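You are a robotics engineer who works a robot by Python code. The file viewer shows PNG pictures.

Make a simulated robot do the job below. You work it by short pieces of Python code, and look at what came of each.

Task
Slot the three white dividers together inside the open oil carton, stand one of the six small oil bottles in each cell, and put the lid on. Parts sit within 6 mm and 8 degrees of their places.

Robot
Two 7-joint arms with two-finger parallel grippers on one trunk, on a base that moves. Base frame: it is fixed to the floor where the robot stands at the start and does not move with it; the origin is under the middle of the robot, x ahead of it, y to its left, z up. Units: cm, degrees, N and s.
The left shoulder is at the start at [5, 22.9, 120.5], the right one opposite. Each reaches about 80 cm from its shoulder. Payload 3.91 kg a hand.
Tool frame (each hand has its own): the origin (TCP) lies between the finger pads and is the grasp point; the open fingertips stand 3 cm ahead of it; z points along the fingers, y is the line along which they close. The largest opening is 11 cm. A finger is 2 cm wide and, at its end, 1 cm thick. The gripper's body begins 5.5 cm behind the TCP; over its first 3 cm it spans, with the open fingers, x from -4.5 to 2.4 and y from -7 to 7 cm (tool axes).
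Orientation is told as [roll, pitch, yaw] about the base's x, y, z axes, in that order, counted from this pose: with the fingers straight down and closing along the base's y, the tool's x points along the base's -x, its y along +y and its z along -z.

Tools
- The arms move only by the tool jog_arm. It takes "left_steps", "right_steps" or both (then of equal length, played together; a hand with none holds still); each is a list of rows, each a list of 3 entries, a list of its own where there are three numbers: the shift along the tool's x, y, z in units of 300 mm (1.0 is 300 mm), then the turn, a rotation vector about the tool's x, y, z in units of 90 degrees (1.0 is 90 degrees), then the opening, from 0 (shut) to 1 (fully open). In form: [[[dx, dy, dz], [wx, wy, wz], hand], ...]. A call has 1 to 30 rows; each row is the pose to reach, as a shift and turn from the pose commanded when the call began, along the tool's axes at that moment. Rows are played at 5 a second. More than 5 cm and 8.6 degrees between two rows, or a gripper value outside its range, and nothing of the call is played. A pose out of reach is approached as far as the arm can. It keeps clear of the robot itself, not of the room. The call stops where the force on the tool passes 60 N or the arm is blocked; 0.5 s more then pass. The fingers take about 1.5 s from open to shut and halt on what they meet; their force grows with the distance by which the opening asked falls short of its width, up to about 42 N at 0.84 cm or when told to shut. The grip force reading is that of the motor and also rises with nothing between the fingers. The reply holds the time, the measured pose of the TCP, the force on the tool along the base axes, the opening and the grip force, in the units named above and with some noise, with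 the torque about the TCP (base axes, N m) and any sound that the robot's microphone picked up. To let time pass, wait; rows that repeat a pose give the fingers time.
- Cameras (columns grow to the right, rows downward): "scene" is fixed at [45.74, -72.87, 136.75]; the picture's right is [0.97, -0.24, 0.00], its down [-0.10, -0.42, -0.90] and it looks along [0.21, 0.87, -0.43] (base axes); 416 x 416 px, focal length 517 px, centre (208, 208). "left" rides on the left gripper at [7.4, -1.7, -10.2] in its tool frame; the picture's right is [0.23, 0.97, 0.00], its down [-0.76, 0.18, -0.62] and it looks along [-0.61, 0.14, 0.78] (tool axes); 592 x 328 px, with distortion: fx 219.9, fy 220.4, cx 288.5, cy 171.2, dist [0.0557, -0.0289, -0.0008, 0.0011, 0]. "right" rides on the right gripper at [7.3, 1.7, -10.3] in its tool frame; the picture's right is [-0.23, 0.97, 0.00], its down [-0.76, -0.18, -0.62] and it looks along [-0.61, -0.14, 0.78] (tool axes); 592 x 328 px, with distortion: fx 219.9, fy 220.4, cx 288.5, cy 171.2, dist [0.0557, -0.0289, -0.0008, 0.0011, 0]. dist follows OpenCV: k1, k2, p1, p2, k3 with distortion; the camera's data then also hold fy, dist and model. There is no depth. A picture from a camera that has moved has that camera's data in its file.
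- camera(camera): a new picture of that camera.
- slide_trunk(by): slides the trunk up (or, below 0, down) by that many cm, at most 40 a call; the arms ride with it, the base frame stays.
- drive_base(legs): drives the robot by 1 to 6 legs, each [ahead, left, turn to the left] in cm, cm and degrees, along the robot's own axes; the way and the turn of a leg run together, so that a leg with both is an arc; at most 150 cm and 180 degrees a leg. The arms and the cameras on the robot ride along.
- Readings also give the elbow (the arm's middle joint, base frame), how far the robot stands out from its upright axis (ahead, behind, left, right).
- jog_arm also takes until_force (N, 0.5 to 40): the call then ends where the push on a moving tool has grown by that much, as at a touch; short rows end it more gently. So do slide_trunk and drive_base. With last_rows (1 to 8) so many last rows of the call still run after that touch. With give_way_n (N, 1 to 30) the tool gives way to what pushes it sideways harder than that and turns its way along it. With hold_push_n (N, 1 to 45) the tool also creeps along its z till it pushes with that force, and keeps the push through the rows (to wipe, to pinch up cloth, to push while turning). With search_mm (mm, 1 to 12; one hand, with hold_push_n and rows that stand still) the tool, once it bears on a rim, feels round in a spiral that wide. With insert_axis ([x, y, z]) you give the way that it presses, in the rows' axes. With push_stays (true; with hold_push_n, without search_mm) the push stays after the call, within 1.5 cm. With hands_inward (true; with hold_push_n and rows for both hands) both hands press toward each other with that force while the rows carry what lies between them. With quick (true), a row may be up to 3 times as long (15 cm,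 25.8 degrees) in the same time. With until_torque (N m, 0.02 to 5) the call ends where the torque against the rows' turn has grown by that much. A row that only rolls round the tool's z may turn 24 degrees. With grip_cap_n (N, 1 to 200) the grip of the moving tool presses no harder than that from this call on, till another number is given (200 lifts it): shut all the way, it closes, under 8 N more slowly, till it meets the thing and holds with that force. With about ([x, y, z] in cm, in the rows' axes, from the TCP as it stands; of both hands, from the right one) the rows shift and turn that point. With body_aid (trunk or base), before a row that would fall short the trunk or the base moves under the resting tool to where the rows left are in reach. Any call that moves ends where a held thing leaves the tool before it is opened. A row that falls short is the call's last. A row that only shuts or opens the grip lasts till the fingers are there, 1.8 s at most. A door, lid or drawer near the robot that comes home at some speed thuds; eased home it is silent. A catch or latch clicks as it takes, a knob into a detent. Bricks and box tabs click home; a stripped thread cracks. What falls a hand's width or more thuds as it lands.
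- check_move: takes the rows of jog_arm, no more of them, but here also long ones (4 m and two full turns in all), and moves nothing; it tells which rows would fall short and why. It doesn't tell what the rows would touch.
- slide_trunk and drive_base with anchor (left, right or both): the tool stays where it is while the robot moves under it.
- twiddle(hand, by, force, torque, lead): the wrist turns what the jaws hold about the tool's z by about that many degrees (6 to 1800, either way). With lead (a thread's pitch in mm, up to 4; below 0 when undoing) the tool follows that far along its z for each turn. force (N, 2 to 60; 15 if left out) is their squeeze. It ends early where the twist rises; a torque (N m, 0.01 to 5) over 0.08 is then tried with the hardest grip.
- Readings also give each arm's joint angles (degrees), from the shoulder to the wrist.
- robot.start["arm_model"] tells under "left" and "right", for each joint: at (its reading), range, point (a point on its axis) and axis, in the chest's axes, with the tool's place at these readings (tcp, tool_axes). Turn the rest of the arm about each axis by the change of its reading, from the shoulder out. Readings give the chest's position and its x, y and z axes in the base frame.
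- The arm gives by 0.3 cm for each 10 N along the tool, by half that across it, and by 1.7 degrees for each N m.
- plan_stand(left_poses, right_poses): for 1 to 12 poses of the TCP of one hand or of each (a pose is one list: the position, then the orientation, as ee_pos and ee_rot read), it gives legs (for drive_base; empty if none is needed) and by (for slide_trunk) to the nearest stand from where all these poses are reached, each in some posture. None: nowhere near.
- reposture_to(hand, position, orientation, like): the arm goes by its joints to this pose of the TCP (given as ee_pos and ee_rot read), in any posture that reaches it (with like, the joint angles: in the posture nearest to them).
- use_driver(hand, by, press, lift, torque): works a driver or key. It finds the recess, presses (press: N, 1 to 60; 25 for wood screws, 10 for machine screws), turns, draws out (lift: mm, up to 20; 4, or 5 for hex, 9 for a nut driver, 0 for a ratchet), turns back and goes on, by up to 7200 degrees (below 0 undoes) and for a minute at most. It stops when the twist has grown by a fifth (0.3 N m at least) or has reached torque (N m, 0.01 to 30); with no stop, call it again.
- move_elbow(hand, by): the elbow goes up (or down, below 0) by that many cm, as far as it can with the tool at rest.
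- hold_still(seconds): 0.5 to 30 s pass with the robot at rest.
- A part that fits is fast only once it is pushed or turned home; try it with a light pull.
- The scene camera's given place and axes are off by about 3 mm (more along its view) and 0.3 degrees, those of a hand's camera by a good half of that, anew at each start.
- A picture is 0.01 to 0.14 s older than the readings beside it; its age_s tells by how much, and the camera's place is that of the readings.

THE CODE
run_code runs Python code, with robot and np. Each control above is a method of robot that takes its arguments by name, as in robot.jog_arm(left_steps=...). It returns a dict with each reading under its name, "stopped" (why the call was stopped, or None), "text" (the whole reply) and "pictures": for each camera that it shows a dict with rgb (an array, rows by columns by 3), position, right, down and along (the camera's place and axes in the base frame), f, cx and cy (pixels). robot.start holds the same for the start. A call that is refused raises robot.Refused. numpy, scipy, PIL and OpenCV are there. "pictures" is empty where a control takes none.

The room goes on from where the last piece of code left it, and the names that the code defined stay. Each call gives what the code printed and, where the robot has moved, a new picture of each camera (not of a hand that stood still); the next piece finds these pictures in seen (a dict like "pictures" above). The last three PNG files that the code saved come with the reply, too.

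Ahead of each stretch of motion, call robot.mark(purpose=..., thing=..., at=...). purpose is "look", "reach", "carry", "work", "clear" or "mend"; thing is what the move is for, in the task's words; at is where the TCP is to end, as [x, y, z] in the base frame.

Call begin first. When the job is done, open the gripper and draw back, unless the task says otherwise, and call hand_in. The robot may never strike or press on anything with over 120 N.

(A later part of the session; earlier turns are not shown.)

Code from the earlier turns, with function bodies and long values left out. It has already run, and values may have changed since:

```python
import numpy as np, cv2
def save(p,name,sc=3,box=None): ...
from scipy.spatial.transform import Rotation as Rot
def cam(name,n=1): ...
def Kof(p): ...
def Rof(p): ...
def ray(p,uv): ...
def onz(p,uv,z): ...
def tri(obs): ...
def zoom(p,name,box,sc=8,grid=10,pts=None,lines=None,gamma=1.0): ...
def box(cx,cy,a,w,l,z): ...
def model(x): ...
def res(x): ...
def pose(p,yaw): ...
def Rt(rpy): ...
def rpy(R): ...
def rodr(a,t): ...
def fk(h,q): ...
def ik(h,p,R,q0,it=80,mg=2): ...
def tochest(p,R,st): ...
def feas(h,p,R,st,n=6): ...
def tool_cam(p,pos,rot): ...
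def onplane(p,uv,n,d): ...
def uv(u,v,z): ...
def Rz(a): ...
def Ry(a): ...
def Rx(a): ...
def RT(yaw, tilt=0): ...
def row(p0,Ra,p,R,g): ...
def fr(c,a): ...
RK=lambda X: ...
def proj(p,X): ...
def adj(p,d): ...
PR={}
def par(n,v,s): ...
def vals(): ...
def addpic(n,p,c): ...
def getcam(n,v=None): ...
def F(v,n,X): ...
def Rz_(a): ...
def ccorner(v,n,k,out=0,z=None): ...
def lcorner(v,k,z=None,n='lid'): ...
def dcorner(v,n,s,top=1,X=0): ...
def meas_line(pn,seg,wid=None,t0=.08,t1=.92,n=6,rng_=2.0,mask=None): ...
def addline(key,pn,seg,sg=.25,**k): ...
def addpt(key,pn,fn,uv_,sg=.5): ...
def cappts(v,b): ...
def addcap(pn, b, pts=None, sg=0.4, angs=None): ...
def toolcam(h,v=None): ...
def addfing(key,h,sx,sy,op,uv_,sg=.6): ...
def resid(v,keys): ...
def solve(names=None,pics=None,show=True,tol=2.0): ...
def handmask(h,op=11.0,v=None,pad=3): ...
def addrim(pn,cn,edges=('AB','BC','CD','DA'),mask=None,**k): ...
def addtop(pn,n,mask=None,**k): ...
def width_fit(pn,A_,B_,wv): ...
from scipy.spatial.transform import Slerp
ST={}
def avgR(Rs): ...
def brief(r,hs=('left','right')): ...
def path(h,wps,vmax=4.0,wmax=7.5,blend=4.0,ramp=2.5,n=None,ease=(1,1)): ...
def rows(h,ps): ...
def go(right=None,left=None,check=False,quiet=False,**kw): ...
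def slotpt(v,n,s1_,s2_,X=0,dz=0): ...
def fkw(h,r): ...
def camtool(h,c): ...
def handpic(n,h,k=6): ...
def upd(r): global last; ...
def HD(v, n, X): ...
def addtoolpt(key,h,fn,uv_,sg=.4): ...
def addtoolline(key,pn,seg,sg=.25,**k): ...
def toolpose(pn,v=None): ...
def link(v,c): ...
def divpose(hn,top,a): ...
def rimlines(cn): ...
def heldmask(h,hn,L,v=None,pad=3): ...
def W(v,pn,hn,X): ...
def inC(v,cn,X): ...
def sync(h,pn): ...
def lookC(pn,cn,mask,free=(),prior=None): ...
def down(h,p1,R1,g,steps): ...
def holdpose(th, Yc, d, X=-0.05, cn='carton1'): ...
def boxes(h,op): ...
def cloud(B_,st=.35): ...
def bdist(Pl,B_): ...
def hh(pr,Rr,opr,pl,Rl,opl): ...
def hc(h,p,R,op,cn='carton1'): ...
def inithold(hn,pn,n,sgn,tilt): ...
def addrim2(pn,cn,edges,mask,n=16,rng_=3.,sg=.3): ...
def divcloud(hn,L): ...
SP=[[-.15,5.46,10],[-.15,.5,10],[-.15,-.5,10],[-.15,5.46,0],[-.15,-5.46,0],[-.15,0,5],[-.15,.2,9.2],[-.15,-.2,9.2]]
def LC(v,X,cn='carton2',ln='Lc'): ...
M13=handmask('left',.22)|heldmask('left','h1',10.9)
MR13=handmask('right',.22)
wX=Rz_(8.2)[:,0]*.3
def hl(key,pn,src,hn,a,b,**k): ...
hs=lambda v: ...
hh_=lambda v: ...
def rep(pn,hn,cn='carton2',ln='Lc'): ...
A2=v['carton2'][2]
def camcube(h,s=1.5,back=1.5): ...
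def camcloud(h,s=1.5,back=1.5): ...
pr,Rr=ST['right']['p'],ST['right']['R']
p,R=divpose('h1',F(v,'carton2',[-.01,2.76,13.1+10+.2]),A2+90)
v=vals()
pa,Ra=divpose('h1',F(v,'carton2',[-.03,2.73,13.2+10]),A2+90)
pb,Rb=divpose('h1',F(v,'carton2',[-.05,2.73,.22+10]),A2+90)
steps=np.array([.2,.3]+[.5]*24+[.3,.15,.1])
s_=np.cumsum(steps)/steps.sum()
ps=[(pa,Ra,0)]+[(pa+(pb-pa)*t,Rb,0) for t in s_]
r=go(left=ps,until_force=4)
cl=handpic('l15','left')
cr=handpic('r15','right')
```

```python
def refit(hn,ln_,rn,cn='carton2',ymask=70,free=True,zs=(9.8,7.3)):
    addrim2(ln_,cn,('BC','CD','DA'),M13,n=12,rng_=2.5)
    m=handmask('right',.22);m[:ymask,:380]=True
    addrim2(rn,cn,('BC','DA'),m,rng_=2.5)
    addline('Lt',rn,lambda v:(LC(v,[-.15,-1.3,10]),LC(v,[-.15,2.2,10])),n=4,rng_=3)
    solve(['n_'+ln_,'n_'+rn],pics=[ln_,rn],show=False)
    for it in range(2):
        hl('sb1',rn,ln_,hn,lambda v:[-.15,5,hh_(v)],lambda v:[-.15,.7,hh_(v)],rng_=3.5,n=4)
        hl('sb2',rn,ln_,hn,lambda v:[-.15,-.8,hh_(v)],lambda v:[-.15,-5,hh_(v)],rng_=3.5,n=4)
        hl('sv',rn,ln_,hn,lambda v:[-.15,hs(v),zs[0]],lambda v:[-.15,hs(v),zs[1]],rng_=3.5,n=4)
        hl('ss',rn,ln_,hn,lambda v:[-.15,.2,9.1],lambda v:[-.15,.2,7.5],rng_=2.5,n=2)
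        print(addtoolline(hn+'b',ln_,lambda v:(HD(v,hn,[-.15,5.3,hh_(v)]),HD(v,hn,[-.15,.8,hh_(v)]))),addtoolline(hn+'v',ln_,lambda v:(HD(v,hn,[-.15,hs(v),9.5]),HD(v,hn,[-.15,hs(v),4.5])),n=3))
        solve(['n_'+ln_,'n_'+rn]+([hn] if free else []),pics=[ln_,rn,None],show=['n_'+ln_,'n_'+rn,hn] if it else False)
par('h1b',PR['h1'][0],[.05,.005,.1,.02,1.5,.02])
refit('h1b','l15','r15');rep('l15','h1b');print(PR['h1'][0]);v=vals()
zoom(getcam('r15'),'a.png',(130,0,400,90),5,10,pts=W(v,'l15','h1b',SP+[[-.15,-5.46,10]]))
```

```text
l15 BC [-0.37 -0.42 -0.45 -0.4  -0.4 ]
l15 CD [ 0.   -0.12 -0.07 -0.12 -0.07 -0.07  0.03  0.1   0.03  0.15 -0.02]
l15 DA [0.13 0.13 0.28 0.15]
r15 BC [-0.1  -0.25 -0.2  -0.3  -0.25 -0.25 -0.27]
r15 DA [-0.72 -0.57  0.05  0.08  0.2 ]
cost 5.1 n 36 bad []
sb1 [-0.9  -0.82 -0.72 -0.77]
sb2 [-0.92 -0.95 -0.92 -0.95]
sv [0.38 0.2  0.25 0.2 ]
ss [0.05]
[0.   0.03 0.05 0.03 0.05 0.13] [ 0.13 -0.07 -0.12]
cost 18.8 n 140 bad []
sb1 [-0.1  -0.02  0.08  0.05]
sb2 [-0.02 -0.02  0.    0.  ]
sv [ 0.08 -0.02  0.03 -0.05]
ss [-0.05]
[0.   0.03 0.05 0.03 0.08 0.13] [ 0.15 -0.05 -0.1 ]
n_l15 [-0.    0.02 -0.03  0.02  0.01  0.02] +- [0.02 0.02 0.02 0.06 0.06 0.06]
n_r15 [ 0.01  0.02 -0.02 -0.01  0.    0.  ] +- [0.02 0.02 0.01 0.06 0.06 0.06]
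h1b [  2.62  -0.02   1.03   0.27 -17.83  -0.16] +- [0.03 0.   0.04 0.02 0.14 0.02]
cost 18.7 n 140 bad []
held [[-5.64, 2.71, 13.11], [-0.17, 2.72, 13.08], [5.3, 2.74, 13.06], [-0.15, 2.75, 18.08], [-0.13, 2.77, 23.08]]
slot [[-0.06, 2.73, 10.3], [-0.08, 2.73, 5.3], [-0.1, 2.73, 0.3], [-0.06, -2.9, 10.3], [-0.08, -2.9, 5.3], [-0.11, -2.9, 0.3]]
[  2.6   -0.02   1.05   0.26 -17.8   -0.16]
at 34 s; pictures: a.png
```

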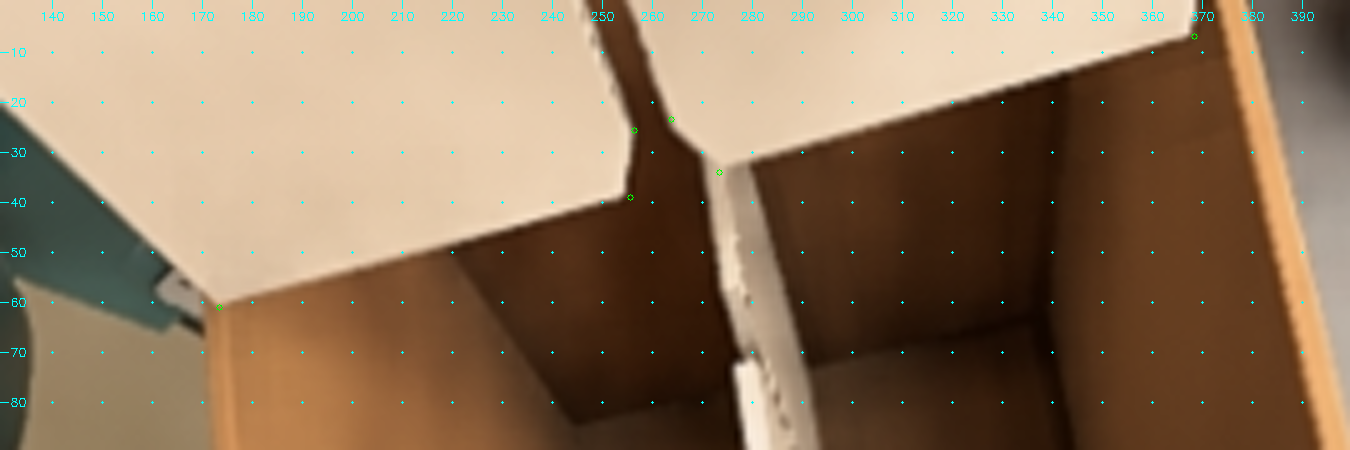

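```python
def divp(hn,cn,X,Y,zb,tip=0,a=90):
    # pose with the bottom centre at X,Y,zb; tip>0 lowers the +X corner
    v=vals();Ac=v[cn][2];p,R=divpose(hn,F(v,cn,[X,Y,zb+10]),Ac+a);b=F(v,cn,[X,Y,zb]);Q=Rz_(Ac)@Ry(tip)@Rz_(-Ac);return b+Q@(p-b),Q@R
ST['left']['p'],ST['left']['R']=divp('h1b','carton2',-.08,2.73,13.05)
way=[(-.07,13.15,.8),(-.02,13.02,2.0),(.06,12.95,2.0),(.06,12.7,1.8),(.02,12.3,1.0),(-.02,11.8,.3),(-.03,11.3,0),(-.03,10.9,0)]
ps=[divp('h1b','carton2',X,2.73,z,t)+(0,) for X,z,t in way]
robot.mark(purpose="mend",thing="first short white divider (ease it past the rim)",at=ps[-1][0].tolist())
r=go(left=ps,until_force=4)
cl=handpic('l16','left');cr=handpic('r16','right');rep('l16','h1b');v=vals()
zoom(getcam('r16'),'a.png',(130,0,400,130),5,10,pts=W(v,'l16','h1b',SP+[[-.15,-5.46,10]]))
```

```text
t 36.0 stopped None chest [18.23, 0.11, 120.48]
left [ 52.3  -14.43 106.21] [ 0.22 17.82  8.  ] F [-0.7, -0.3, -0.2] M [0.01, -0.04, 0.01] op 0.2 42.4 q [106.6, -10.3, -101.8, 75.7, -52.2, 80.7, -92.4] elb [52.25, 15.44, 128.85]
  > left joints allow a turn about the tool's z of: [80.0, -150.0]
held [[-5.5, 2.81, 10.9], [-0.03, 2.8, 10.9], [5.44, 2.79, 10.9], [-0.03, 2.8, 15.9], [-0.03, 2.8, 20.9]]
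slot [[-0.06, 2.73, 10.3], [-0.08, 2.73, 5.3], [-0.1, 2.73, 0.3], [-0.06, -2.9, 10.3], [-0.08, -2.9, 5.3], [-0.11, -2.9, 0.3]]
at 36 s; pictures: scene, left, a.png
```

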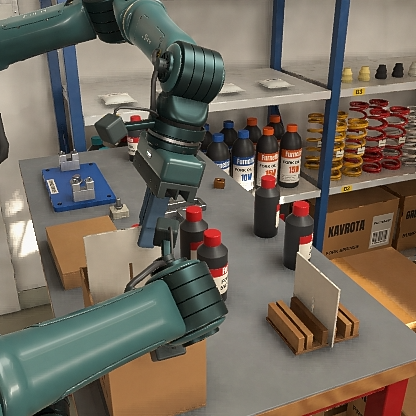

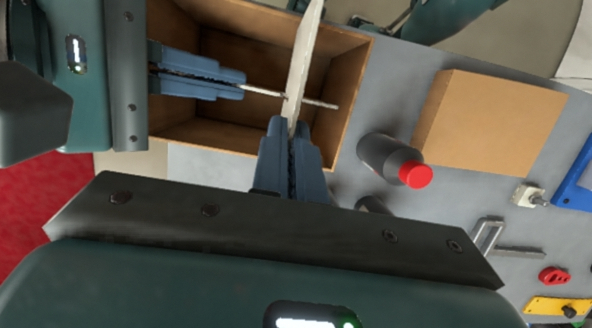

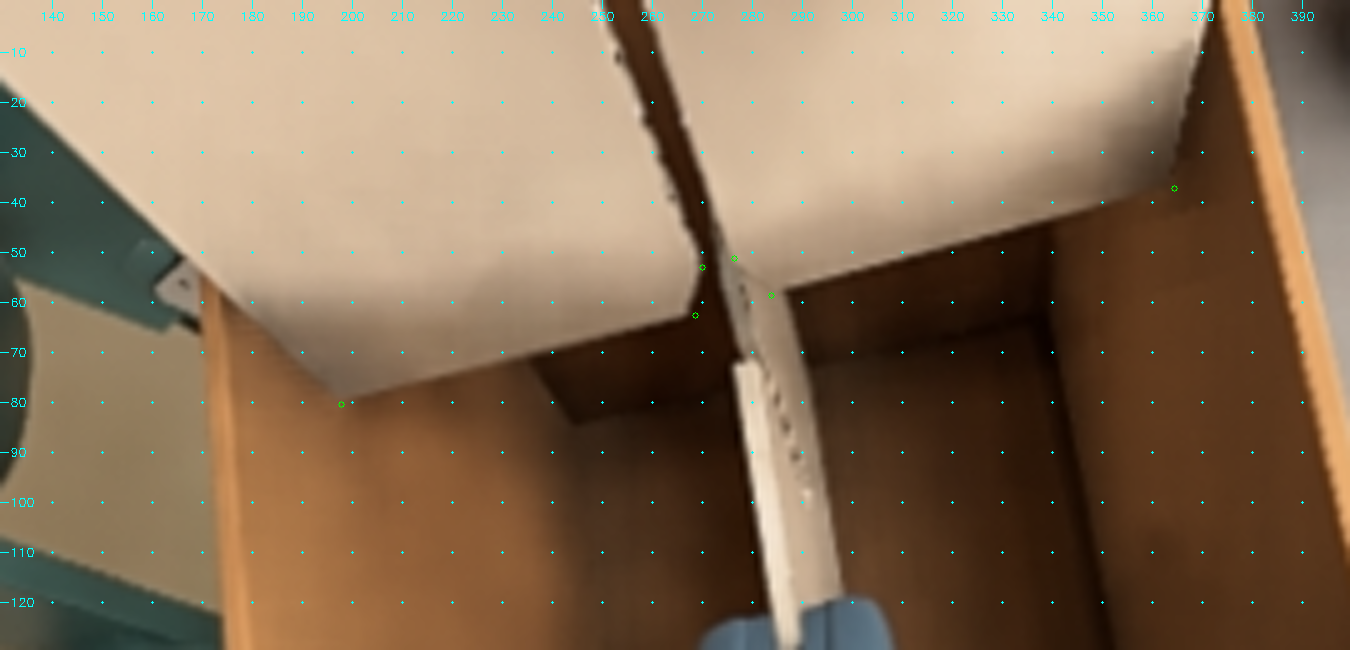

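```python
steps=np.array([.3]+[.5]*20+[.25,.13]);s_=np.cumsum(steps)/steps.sum()
ps=[divp('h1b','carton2',-.04,2.8+(2.75-2.8)*min(1,3*t),10.9+(.22-10.9)*t)+(0,) for t in s_]
robot.mark(purpose="work",thing="first short white divider (slot it in)",at=ps[-1][0].tolist())
r=go(left=ps,until_force=5)
print('right F',r['right_ft_force'],r['right_moment'],ST['right']['p'])
cl=handpic('l17','left');cr=handpic('r17','right');rep('l17','h1b')
save(cl,'a.png',2.5);save(cr,'b.png',2.5)
```

```text
t 41.5 stopped stopped in row 23 (left hand): the force on the tool changed by as much as was asked; the commanded pose now lies on the row's line, as far along as the tool got chest [18.32, 0.06, 120.4]
left [ 52.36 -14.43  95.7 ] [ 0.2  17.84  8.  ] F [-0.3, 0.1, 1.2] M [0.02, 0.02, 0.02] op 0.2 42.2 q [96.7, -12.6, -110.6, 74.4, -58.3, 71.4, -94.5] elb [53.05, 14.34, 122.93]
  > left joints allow a turn about the tool's z of: [80.0, -280.0]
  > stopped in row 23 (left hand): the force on the tool changed by as much as was asked; the commanded pose now lies on the row's line, as far along as the tool got
right F [0.6, 0.5, -0.9] [0.0, 0.02, 0.03] [ 50.48 -21.59  96.44]
held [[-5.44, 2.79, 0.39], [0.03, 2.78, 0.39], [5.5, 2.78, 0.39], [0.03, 2.79, 5.39], [0.03, 2.79, 10.39]]
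slot [[-0.06, 2.73, 10.3], [-0.08, 2.73, 5.3], [-0.1, 2.73, 0.3], [-0.06, -2.9, 10.3], [-0.08, -2.9, 5.3], [-0.11, -2.9, 0.3]]
at 41 s; pictures: scene, left, a.png, b.png
```

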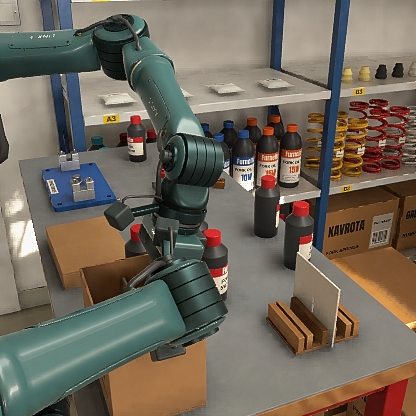

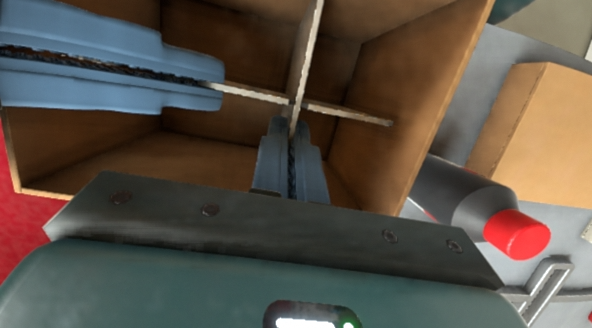

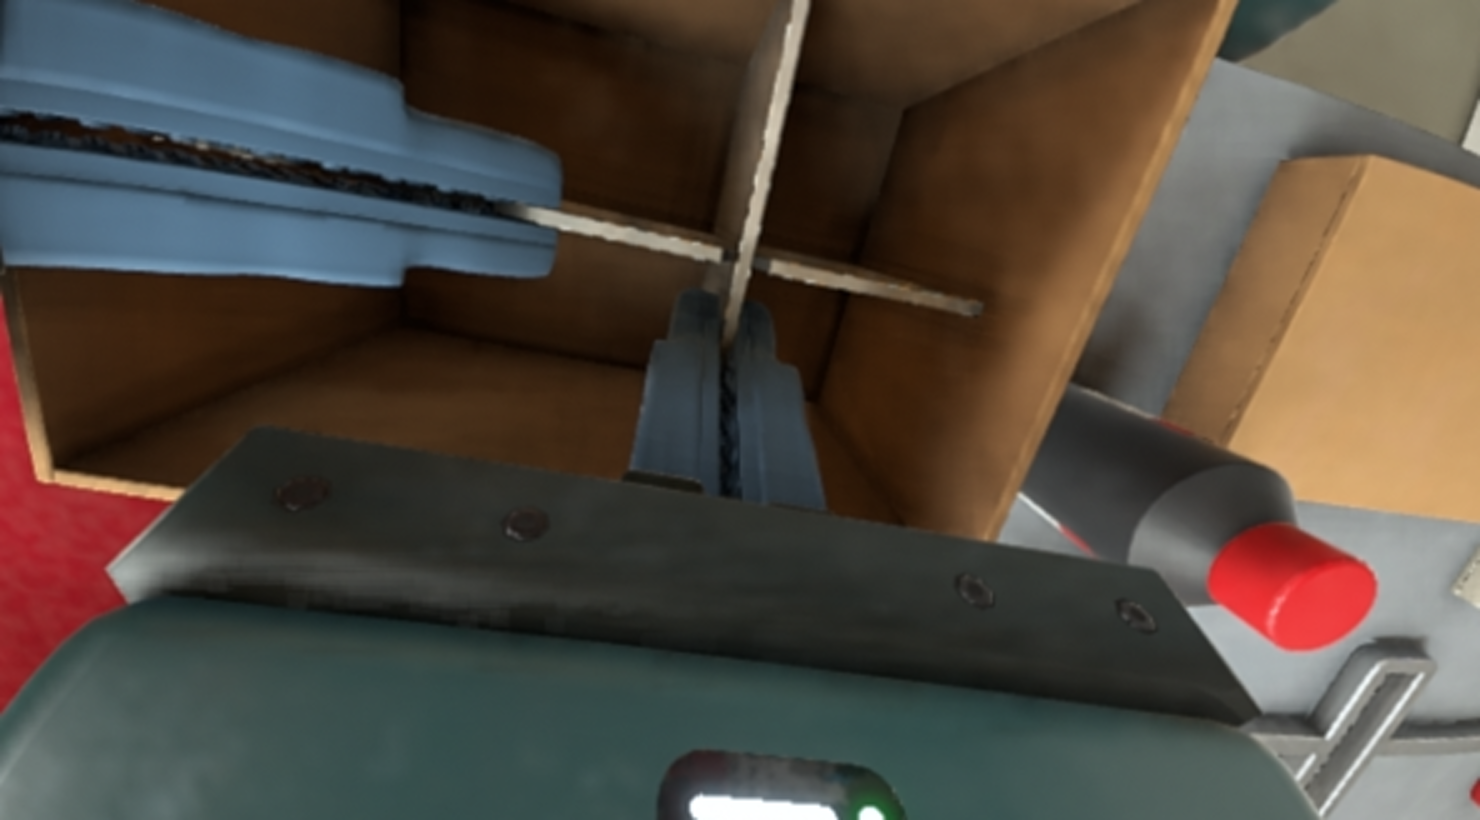

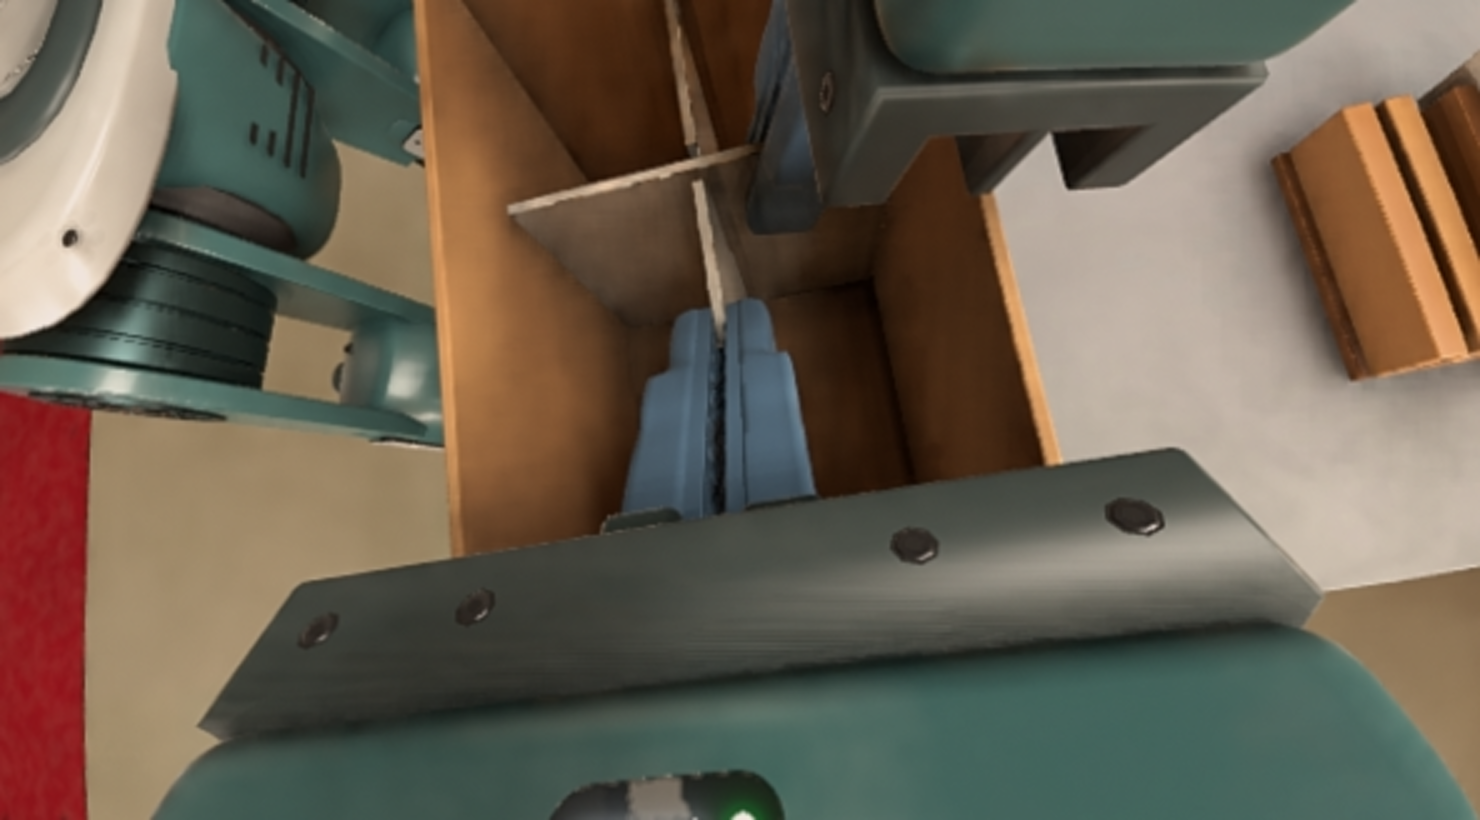

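```python
v=vals()
pr,Rr=ST['right']['p'],ST['right']['R'];pl,Rl=ST['left']['p'],ST['left']['R']
T2=15;Rs=RT(v['s2'][2]-90,-T2);g2=F(v,'s2',[0,-2.75,v['ddim'][2]+.3])
psR=[(pr,Rr,1.4/11)]+[None]*0
ST['right']['g']=1.4/11;ST['left']['g']=1.4/11
psR+=path('right',[(pr-Rr[:,2]*3+[0,0,1.5],None,1.6/11,2.2),(pr-Rr[:,2]*4+[1.5,0,6],RT(-81.8,-42),2/11),(g2+[-3,-1,9],RT(-81.2,-18),3/11),(g2+[0,0,6],Rs,3/11,3)],blend=3)
def bgrasp(b,yaw,tilt=0,off=0,dz=0):
    # bottle axis passes off cm toward the camera side of the pad's middle at cap height
    v=vals();R=RT(yaw,tilt);c=np.r_[v[b],v['zt'][0]+11.45+dz];xh=RT(yaw)[:,0]
    return c-xh*off-R[:,2]*(2.15-.97*abs(np.sin(np.radians(tilt)))*.6),R
g6,R6=bgrasp('b6',53.2,0,-.3)
psL=[(pl,Rl,1.4/11)]+path('left',[(pl+[0,0,7],None,1.6/11,2.5),(pl+[1,8,12],RT(10,-14),2.5/11),(g6+[-1,-9,9],RT(48,-1),5/11),(g6+[0,0,5],R6,5/11)],vmax=4.6,blend=4)
print(len(psR),len(psL),g6)
n=max(len(psR),len(psL))
for i in range(14):
    a=psR[min(i,len(psR)-1)];b=psL[i]
    print(i,a[0],b[0],'hh %.1f'%hh(a[0],a[1],a[2]*11,b[0],b[1],b[2]*11),'rim %.2f %.2f'%(hc('right',a[0],a[1],a[2]*11,'carton2'),hc('left',b[0],b[1],b[2]*11,'carton2')))
go(right=psR,left=psL,check=True)
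```

```text
14 25 [58.79 64.73 98.73]
0 [ 50.48 -21.59  96.44] [ 52.36 -14.43  95.7 ] hh 1.8 rim 0.40 0.83
1 [ 50.52 -21.82  96.8 ] [ 52.36 -14.43  96.17] hh 2.1 rim 0.62 0.97
2 [ 50.62 -22.49  97.87] [ 52.36 -14.43  97.6 ] hh 2.8 rim 1.08 1.41
3 [ 50.96 -23.59 100.1 ] [ 52.37 -14.37 100.14] hh 4.0 rim 1.98 2.17
4 [ 51.79 -24.22 102.99] [ 52.49 -13.38 102.67] hh 4.9 rim 3.37 2.74
5 [ 54.07 -23.99 104.95] [ 52.77 -11.21 104.71] hh 5.9 rim 3.82 3.37
6 [ 57.71 -22.89 105.05] [ 53.21  -7.5  106.76] hh 7.6 rim 3.82 5.38
7 [ 61.4  -21.75 105.  ] [ 53.58  -3.4  107.67] hh 10.2 rim 4.57 6.81
8 [ 65.09 -20.61 104.95] [ 53.89   0.96 107.7 ] hh 13.4 rim 7.35 9.37
9 [ 68.78 -19.47 104.91] [ 54.2    5.33 107.7 ] hh 17.0 rim 10.73 12.69
10 [ 72.37 -18.35 104.71] [ 54.51   9.7  107.71] hh 20.7 rim 14.15 16.44
11 [ 74.97 -17.52 103.44] [ 54.82  14.06 107.71] hh 24.7 rim 16.27 20.42
12 [ 76.17 -17.12 102.24] [ 55.13  18.43 107.71] hh 28.5 rim 16.68 24.53
13 [ 76.57 -16.98 101.85] [ 55.44  22.8  107.71] hh 32.4 rim 16.85 28.72
25 rows: every row is in reach
at 41 s; pictures: scene
```

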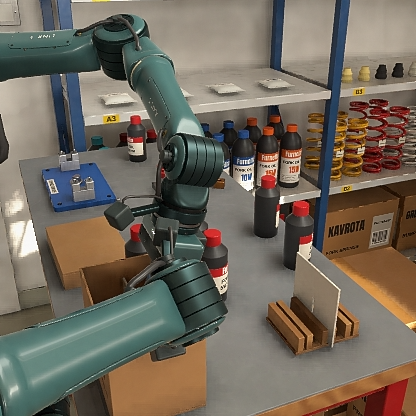

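```python
robot.mark(purpose="clear",thing="white dividers",at=(pr-Rr[:,2]*3+[0,0,1.5]).tolist())
keep={h:(ST[h]['p'].copy(),ST[h]['R'].copy()) for h in ST}
r=go(right=psR[:1],left=psL[:1],quiet=True)
for h in ST: ST[h]['p'],ST[h]['R']=keep[h]
robot.mark(purpose="reach",thing="second short white divider",at=g2.tolist())
r=go(right=psR[1:],left=psL[1:])
cr=handpic('r18','right');cl=handpic('l18','left');v=vals()
zoom(cr,'a.png',(200,0,380,220),6,10,lines=[(dcorner(v,'s2',-1),dcorner(v,'s2',1))])
zoom(cl,'b.png',(200,0,400,220),5,10,pts=cappts(v,'b6')[::4])
s18=cam('scene',8);addpic('s18',s18,'scene');zoom(getcam('s18'),'c.png',(60,230,230,416),6,10,lines=rimlines('carton2'))
```

```text
t 47.2 stopped None chest [18.32, 0.07, 120.4]
left [ 58.51  64.75 103.93] [-0.06 -0.09 53.35] F [0.4, -0.4, -0.4] M [-0.03, -0.03, -0.03] op 5.02 0.0 q [118.4, 78.3, -122.3, 60.8, -83.1, 88.7, -145.8] elb [30.58, 52.85, 123.23]
right [ 76.56 -16.96 101.85] [  0.1   15.09 -81.22] F [0.2, -0.4, -0.1] M [0.01, 0.02, -0.02] op 2.93 0.2 q [85.6, 29.8, -81.8, 63.4, -82.4, 87.3, -65.5] elb [51.16, -36.85, 118.41]
  > left joints allow a turn about the tool's z of: [20.0, -320.0]
  > right joints allow a turn about the tool's z of: [240.0, -100.0]
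at 47 s; pictures: scene, right, left, a.png, b.png, c.png
```

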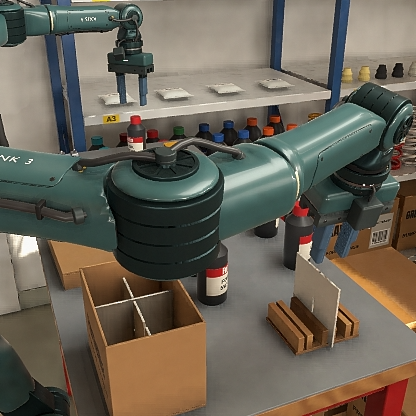

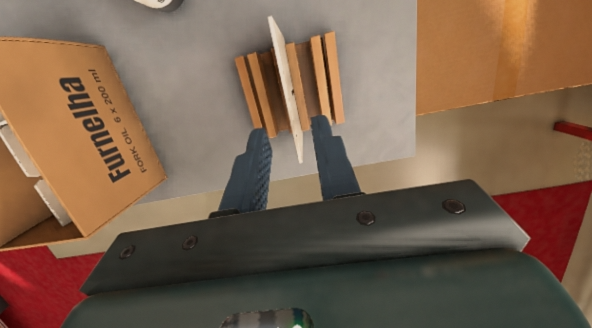

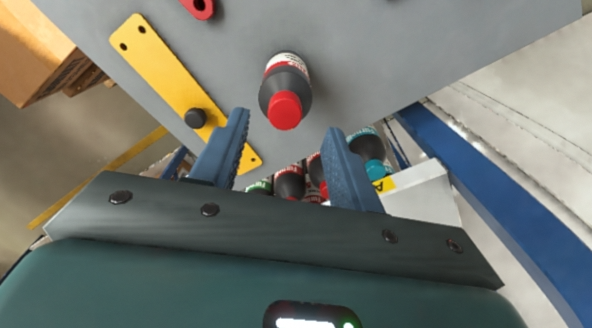

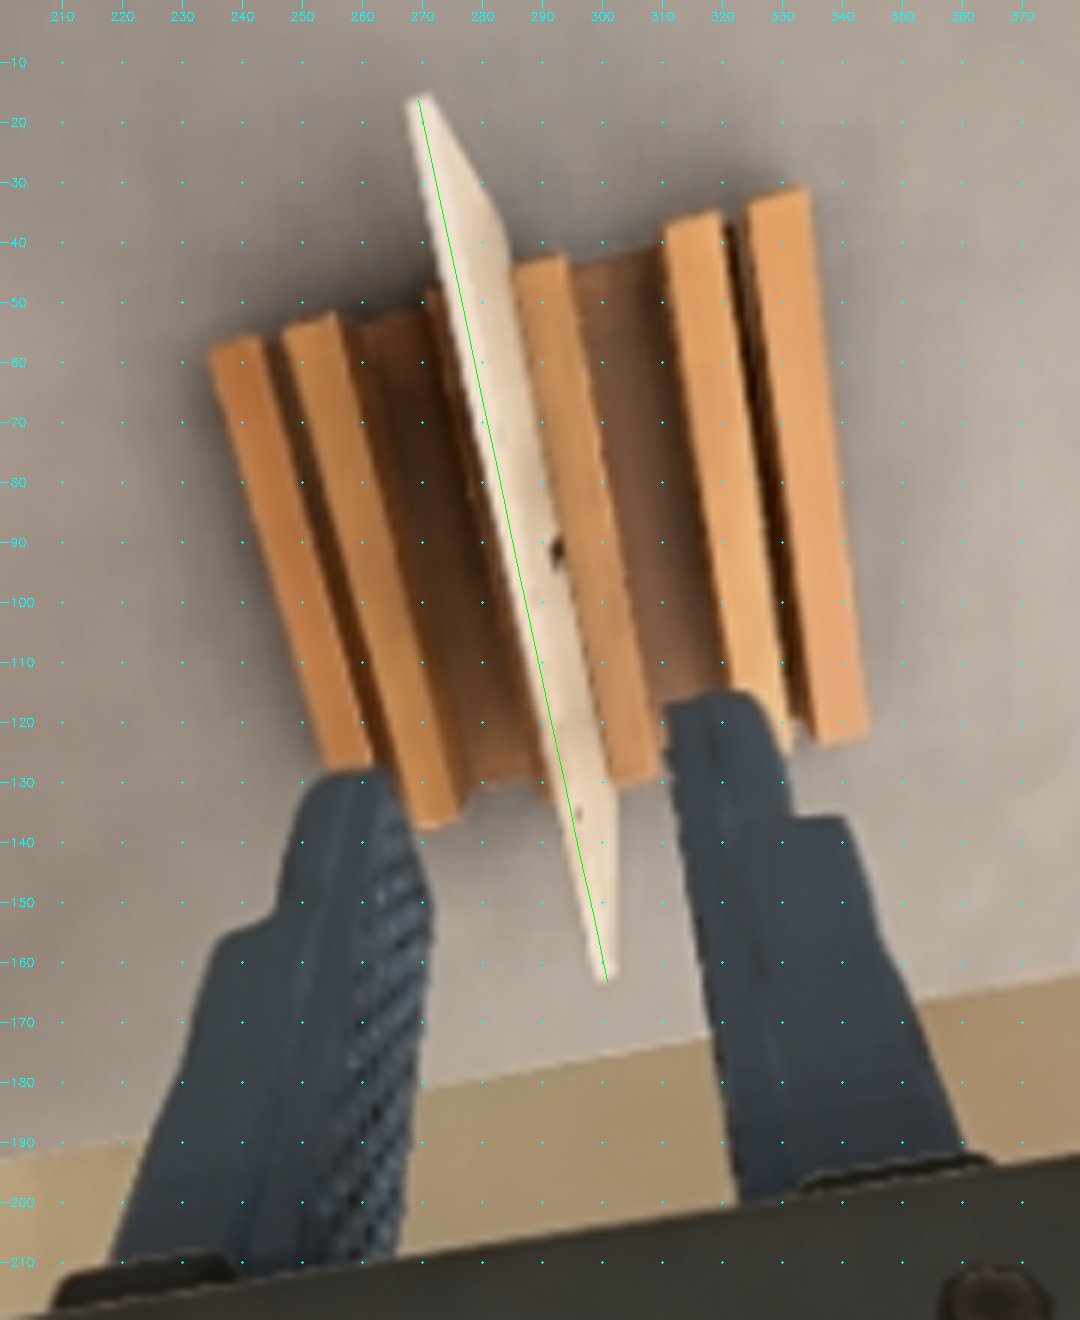

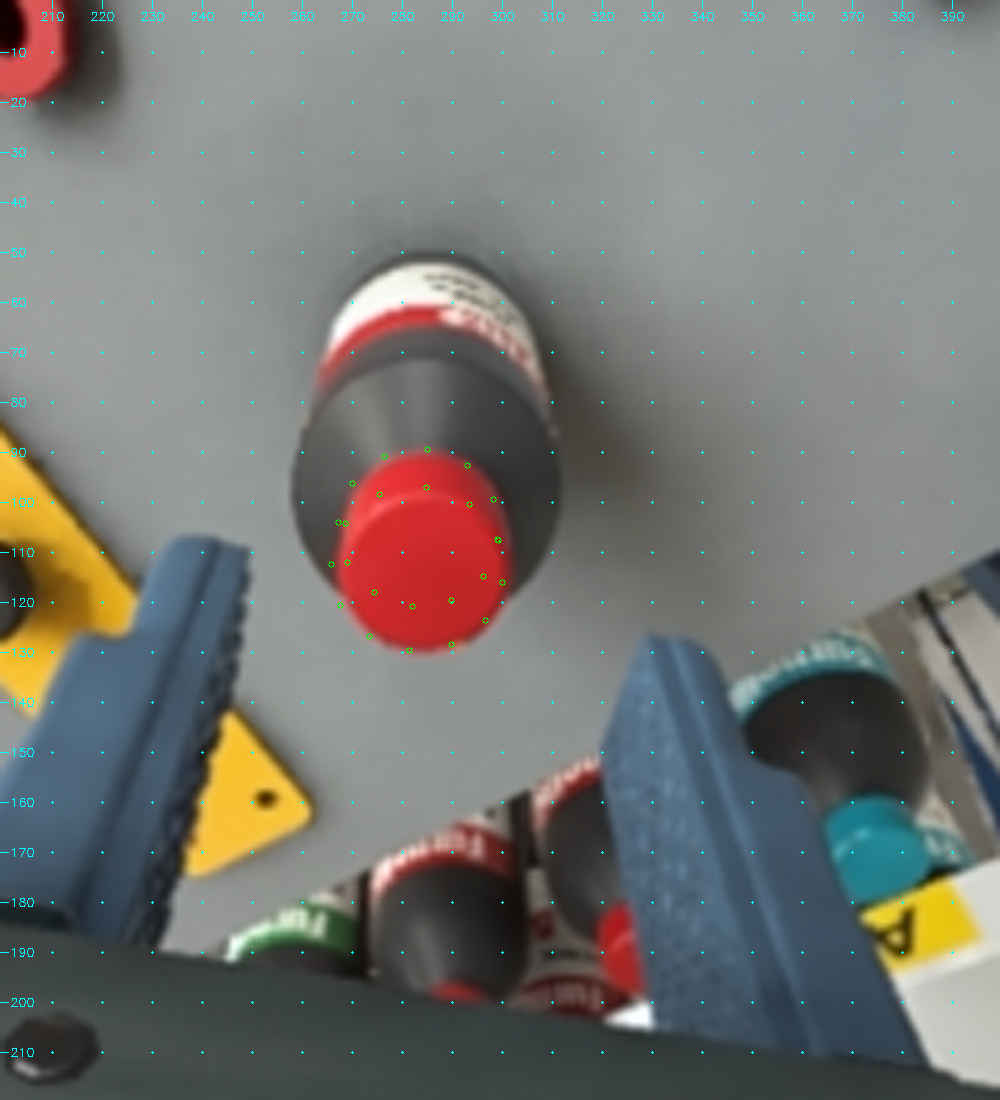

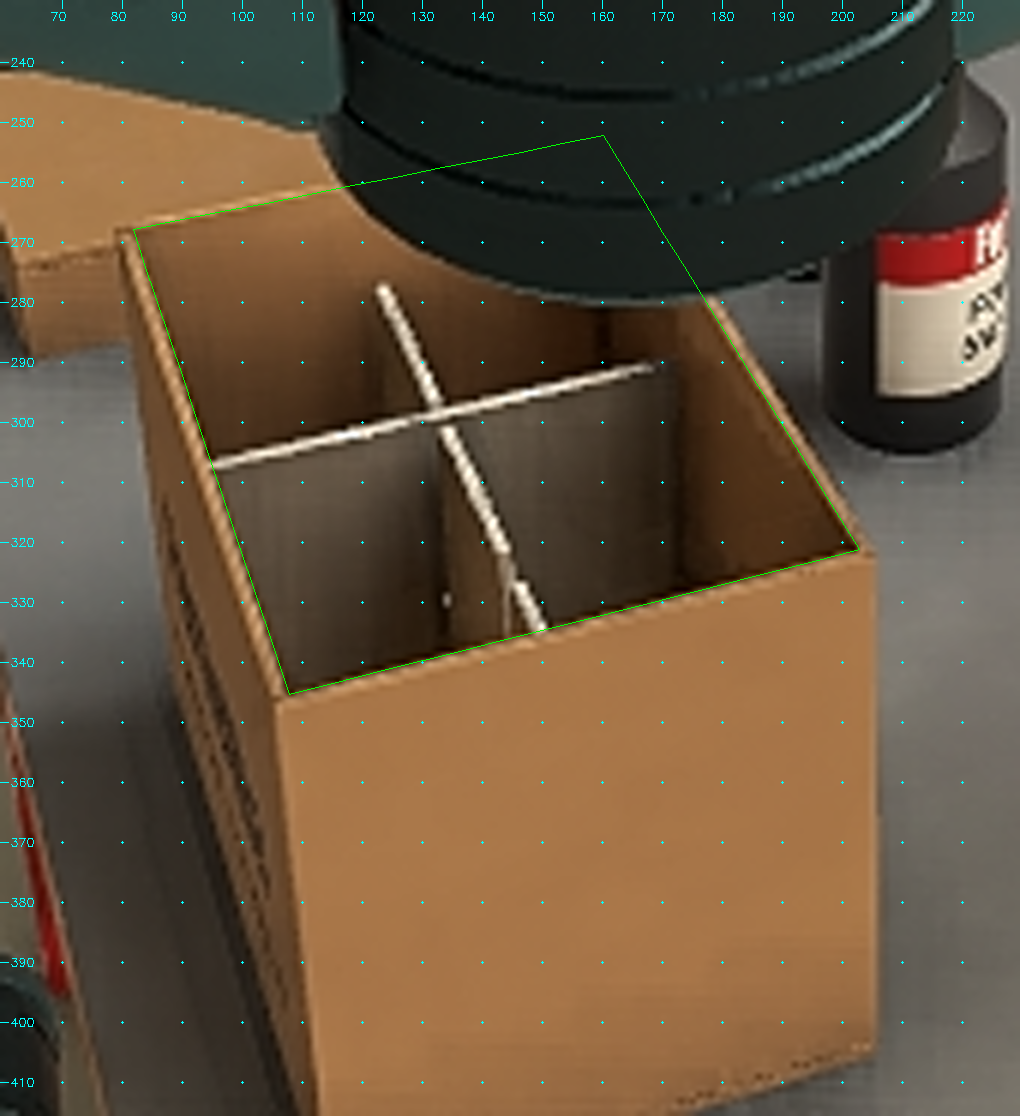

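```python
for n,s_,u,w in[('s2',1,269.3,15.8),('s2',-1,300.5,163.2)]: addpt(n+str(s_),'r18',lambda v,n=n,s_=s_:dcorner(v,n,s_),(u,w),.4)
print(addline('es2','r18',lambda v:(dcorner(v,'s2',-1,1,-.15),dcorner(v,'s2',1,1,-.15)),n=10))
addcap('l18','b6')
solve(['n_r18','s2','b6','n_l18'],show=['n_r18','s2','b6','n_l18'])
sync('right','r18');v=vals();Rs=RT(v['s2'][2]-90,-T2);g2=F(v,'s2',[0,-2.75,v['ddim'][2]+.3])
ps=path('right',[(g2,Rs,1.8/11)],vmax=2.0,ramp=1.5)+[(g2,Rs,0.)]
r=go(right=ps);print(g2)
c=handpic('r19','right')
inithold('h2','r19','s2',1,T2)
print(addtoolline('h2e','r19',lambda v:(HD(v,'h2',[-.15,5,0]),HD(v,'h2',[-.15,0,0]))))
solve(['h2','n_r19'],pics=['r19',None],show=['h2','n_r19']);v=vals()
SP2=[[.15,5.46,10],[.15,.55,10],[.15,-.55,10],[.15,5.46,0],[.15,0,5]]
zoom(getcam('r19'),'a.png',(220,0,360,170),7,5,pts=W(v,'r19','h2',SP2))
```

```text
[ 0.   -0.1  -0.32 -0.22 -0.22 -0.15 -0.22 -0.32 -0.22 -0.25]
n_r18 [ 0.01  0.    0.01  0.01 -0.01 -0.  ] +- [0.02 0.03 0.03 0.06 0.06 0.06]
s2 [ 76.15 -14.26   8.78] +- [0.   0.01 0.06]
b6 [58.93 65.03] +- [0.04 0.05]
n_l18 [-0.03  0.01 -0.01  0.    0.03  0.01] +- [0.03 0.04 0.04 0.07 0.07 0.07]
cost 104.9 n 850 bad [(('r3', 'm11'), [-1.0, -3.6])]
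t 49.1 stopped None chest [18.32, 0.06, 120.4]
right [ 76.61 -17.06  95.82] [ -0.04  15.1  -81.29] F [-1.3, -0.1, 0.3] M [0.03, -0.01, 0.01] op 0.23 42.0 q [80.0, 29.3, -83.2, 61.9, -84.6, 81.7, -67.8] elb [51.17, -36.22, 115.81]
  > right joints allow a turn about the tool's z of: [240.0, -100.0]
[ 76.57 -16.98  95.85]
[-0.15  0.    0.    0.03  0.1   0.03]
h2 [  2.66  -0.     1.    -0.   -15.1    0.03] +- [0.05 0.01 0.04 0.15 0.13 0.13]
n_r19 [ 0. -0.  0. -0.  0.  0.] +- [0.04 0.04 0.04 0.07 0.07 0.07]
cost 13.3 n 100 bad []
at 49 s; pictures: scene, right, a.png
```

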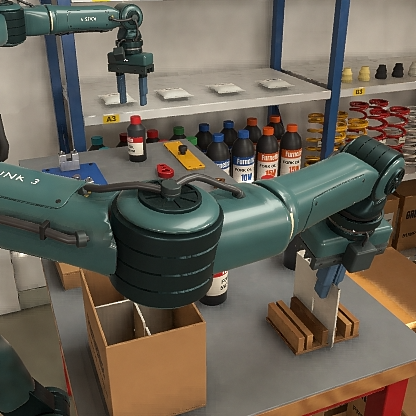

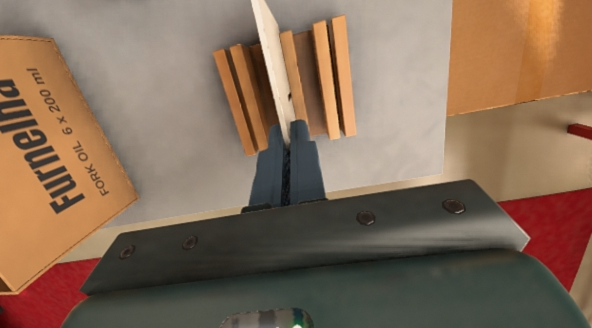

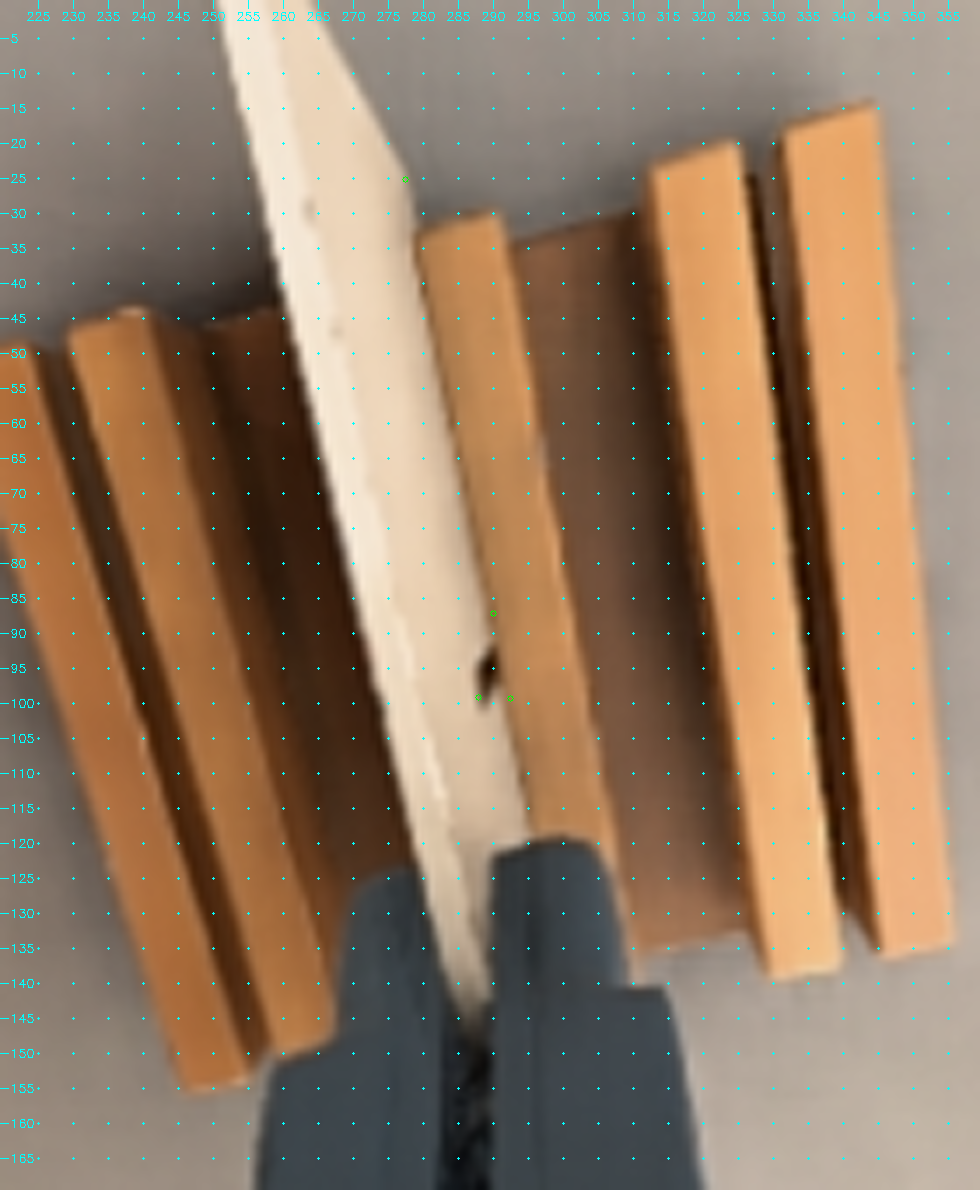

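```python
print(addtoolline('h2v','r19',lambda v:(HD(v,'h2',[.15,hs(v),9.5]),HD(v,'h2',[.15,hs(v),4.5])),n=3))
solve(['h2','n_r19'],pics=['r19',None],show=['h2','n_r19']);sync('right','r19');v=vals()
pH,RH=divp('h2','carton2',-.25,-2.87,13.85,2.0)
p0,Ra=ST['right']['p'],ST['right']['R'];sl=Slerp([0,1],Rot.from_matrix([Ra,RH]))
ps=path('right',[(p0+[0,0,4.5],None,0,2.0),(p0+[-1,0,11],sl(.12).as_matrix(),0,3.5),(p0+[-5,-.5,15.3],sl(.35).as_matrix(),0,3.5),(pH+[3.5,.3,1.6],sl(.94).as_matrix(),0),(pH,RH,0,2.0)],blend=3.0)
for p,R,g in ps:
    D=inC(v,'carton2',divcloud('h2',10.9)@R.T+p);print(p,'zmin %.1f Xmin %.1f b3 %.1f'%(D[:,2].min(),D[:,0].min(),np.linalg.norm((divcloud('h2',10.9)@R.T+p)[:,:2]-v['b3'],axis=1).min()))
rr=go(right=ps,check=True)
rr2=go(right=ps+[divp('h2','carton2',0,-2.87,z)+(0,) for z in(9,4,.3)],check=True)
if 'every row' in rr['text'] and 'every row' in rr2['text']:
    robot.mark(purpose="carry",thing="second short white divider",at=(pH-[0,0,13.5]).tolist())
    r=go(right=ps)
    c=handpic('r20','right');s20=cam('scene',8);addpic('s20',s20,'scene');v=vals()
    zoom(c,'a.png',(180,0,440,210),5,10,lines=rimlines('carton2'),pts=W(v,'r20','h2',SP2))
    zoom(getcam('s20'),'b.png',(70,200,230,360),7,10,pts=W(v,'r20','h2',SP+[[-.15,-5.46,10]]))
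```

```text
[0.33 0.38 0.33]
h2 [  2.69  -0.     1.    -0.08 -15.09   0.05] +- [0.04 0.01 0.04 0.11 0.13 0.13]
n_r19 [ 0.    0.01  0.01  0.02 -0.   -0.  ] +- [0.04 0.04 0.04 0.07 0.07 0.07]
cost 13.6 n 103 bad []
[ 76.61 -17.08  96.19] zmin 0.8 Xmin 26.4 b3 13.4
[ 76.61 -17.08  97.34] zmin 1.9 Xmin 26.4 b3 13.4
[ 76.57 -17.08  99.47] zmin 4.1 Xmin 26.4 b3 13.3
[ 76.34 -17.08 102.01] zmin 6.6 Xmin 25.8 b3 12.8
[ 75.89 -17.09 104.77] zmin 9.4 Xmin 24.5 b3 11.8
[ 75.   -17.17 107.05] zmin 11.6 Xmin 22.7 b3 10.5
[ 73.56 -17.34 109.02] zmin 13.6 Xmin 20.3 b3 9.2
[ 72.07 -17.53 110.21] zmin 14.8 Xmin 17.8 b3 8.5
[ 70.35 -17.77 110.88] zmin 15.5 Xmin 15.1 b3 8.6
[ 68.4  -18.04 111.03] zmin 15.6 Xmin 12.3 b3 9.7
[ 66.39 -18.34 110.98] zmin 15.5 Xmin 9.6 b3 11.5
[ 64.39 -18.63 110.93] zmin 15.5 Xmin 6.9 b3 13.6
[ 62.38 -18.92 110.88] zmin 15.4 Xmin 4.3 b3 15.3
[ 60.37 -19.21 110.83] zmin 15.4 Xmin 1.9 b3 16.3
[ 58.19 -19.51 110.71] zmin 15.2 Xmin -0.6 b3 16.6
[ 56.28 -19.75 110.37] zmin 14.9 Xmin -2.7 b3 17.0
[ 54.68 -19.91 109.77] zmin 14.3 Xmin -4.3 b3 17.5
[ 53.64 -20.   109.3 ] zmin 13.8 Xmin -5.3 b3 17.9
[ 53.3  -20.03 109.14] zmin 13.7 Xmin -5.7 b3 18.1
19 rows: every row is in reach
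22 rows: every row is in reach
t 53.3 stopped None chest [18.35, -0.08, 120.63]
right [ 53.25 -19.98 109.13] [-0.32 17.01  8.22] F [-0.5, -1.1, 0.1] M [-0.01, 0.01, -0.03] op 0.22 42.0 q [98.4, 50.1, -87.2, 114.8, -66.6, 105.3, -120.3] elb [44.54, -45.41, 123.54]
  > right joints allow a turn about the tool's z of: [310.0, -50.0]
at 53 s; pictures: scene, right, a.png, b.png
```

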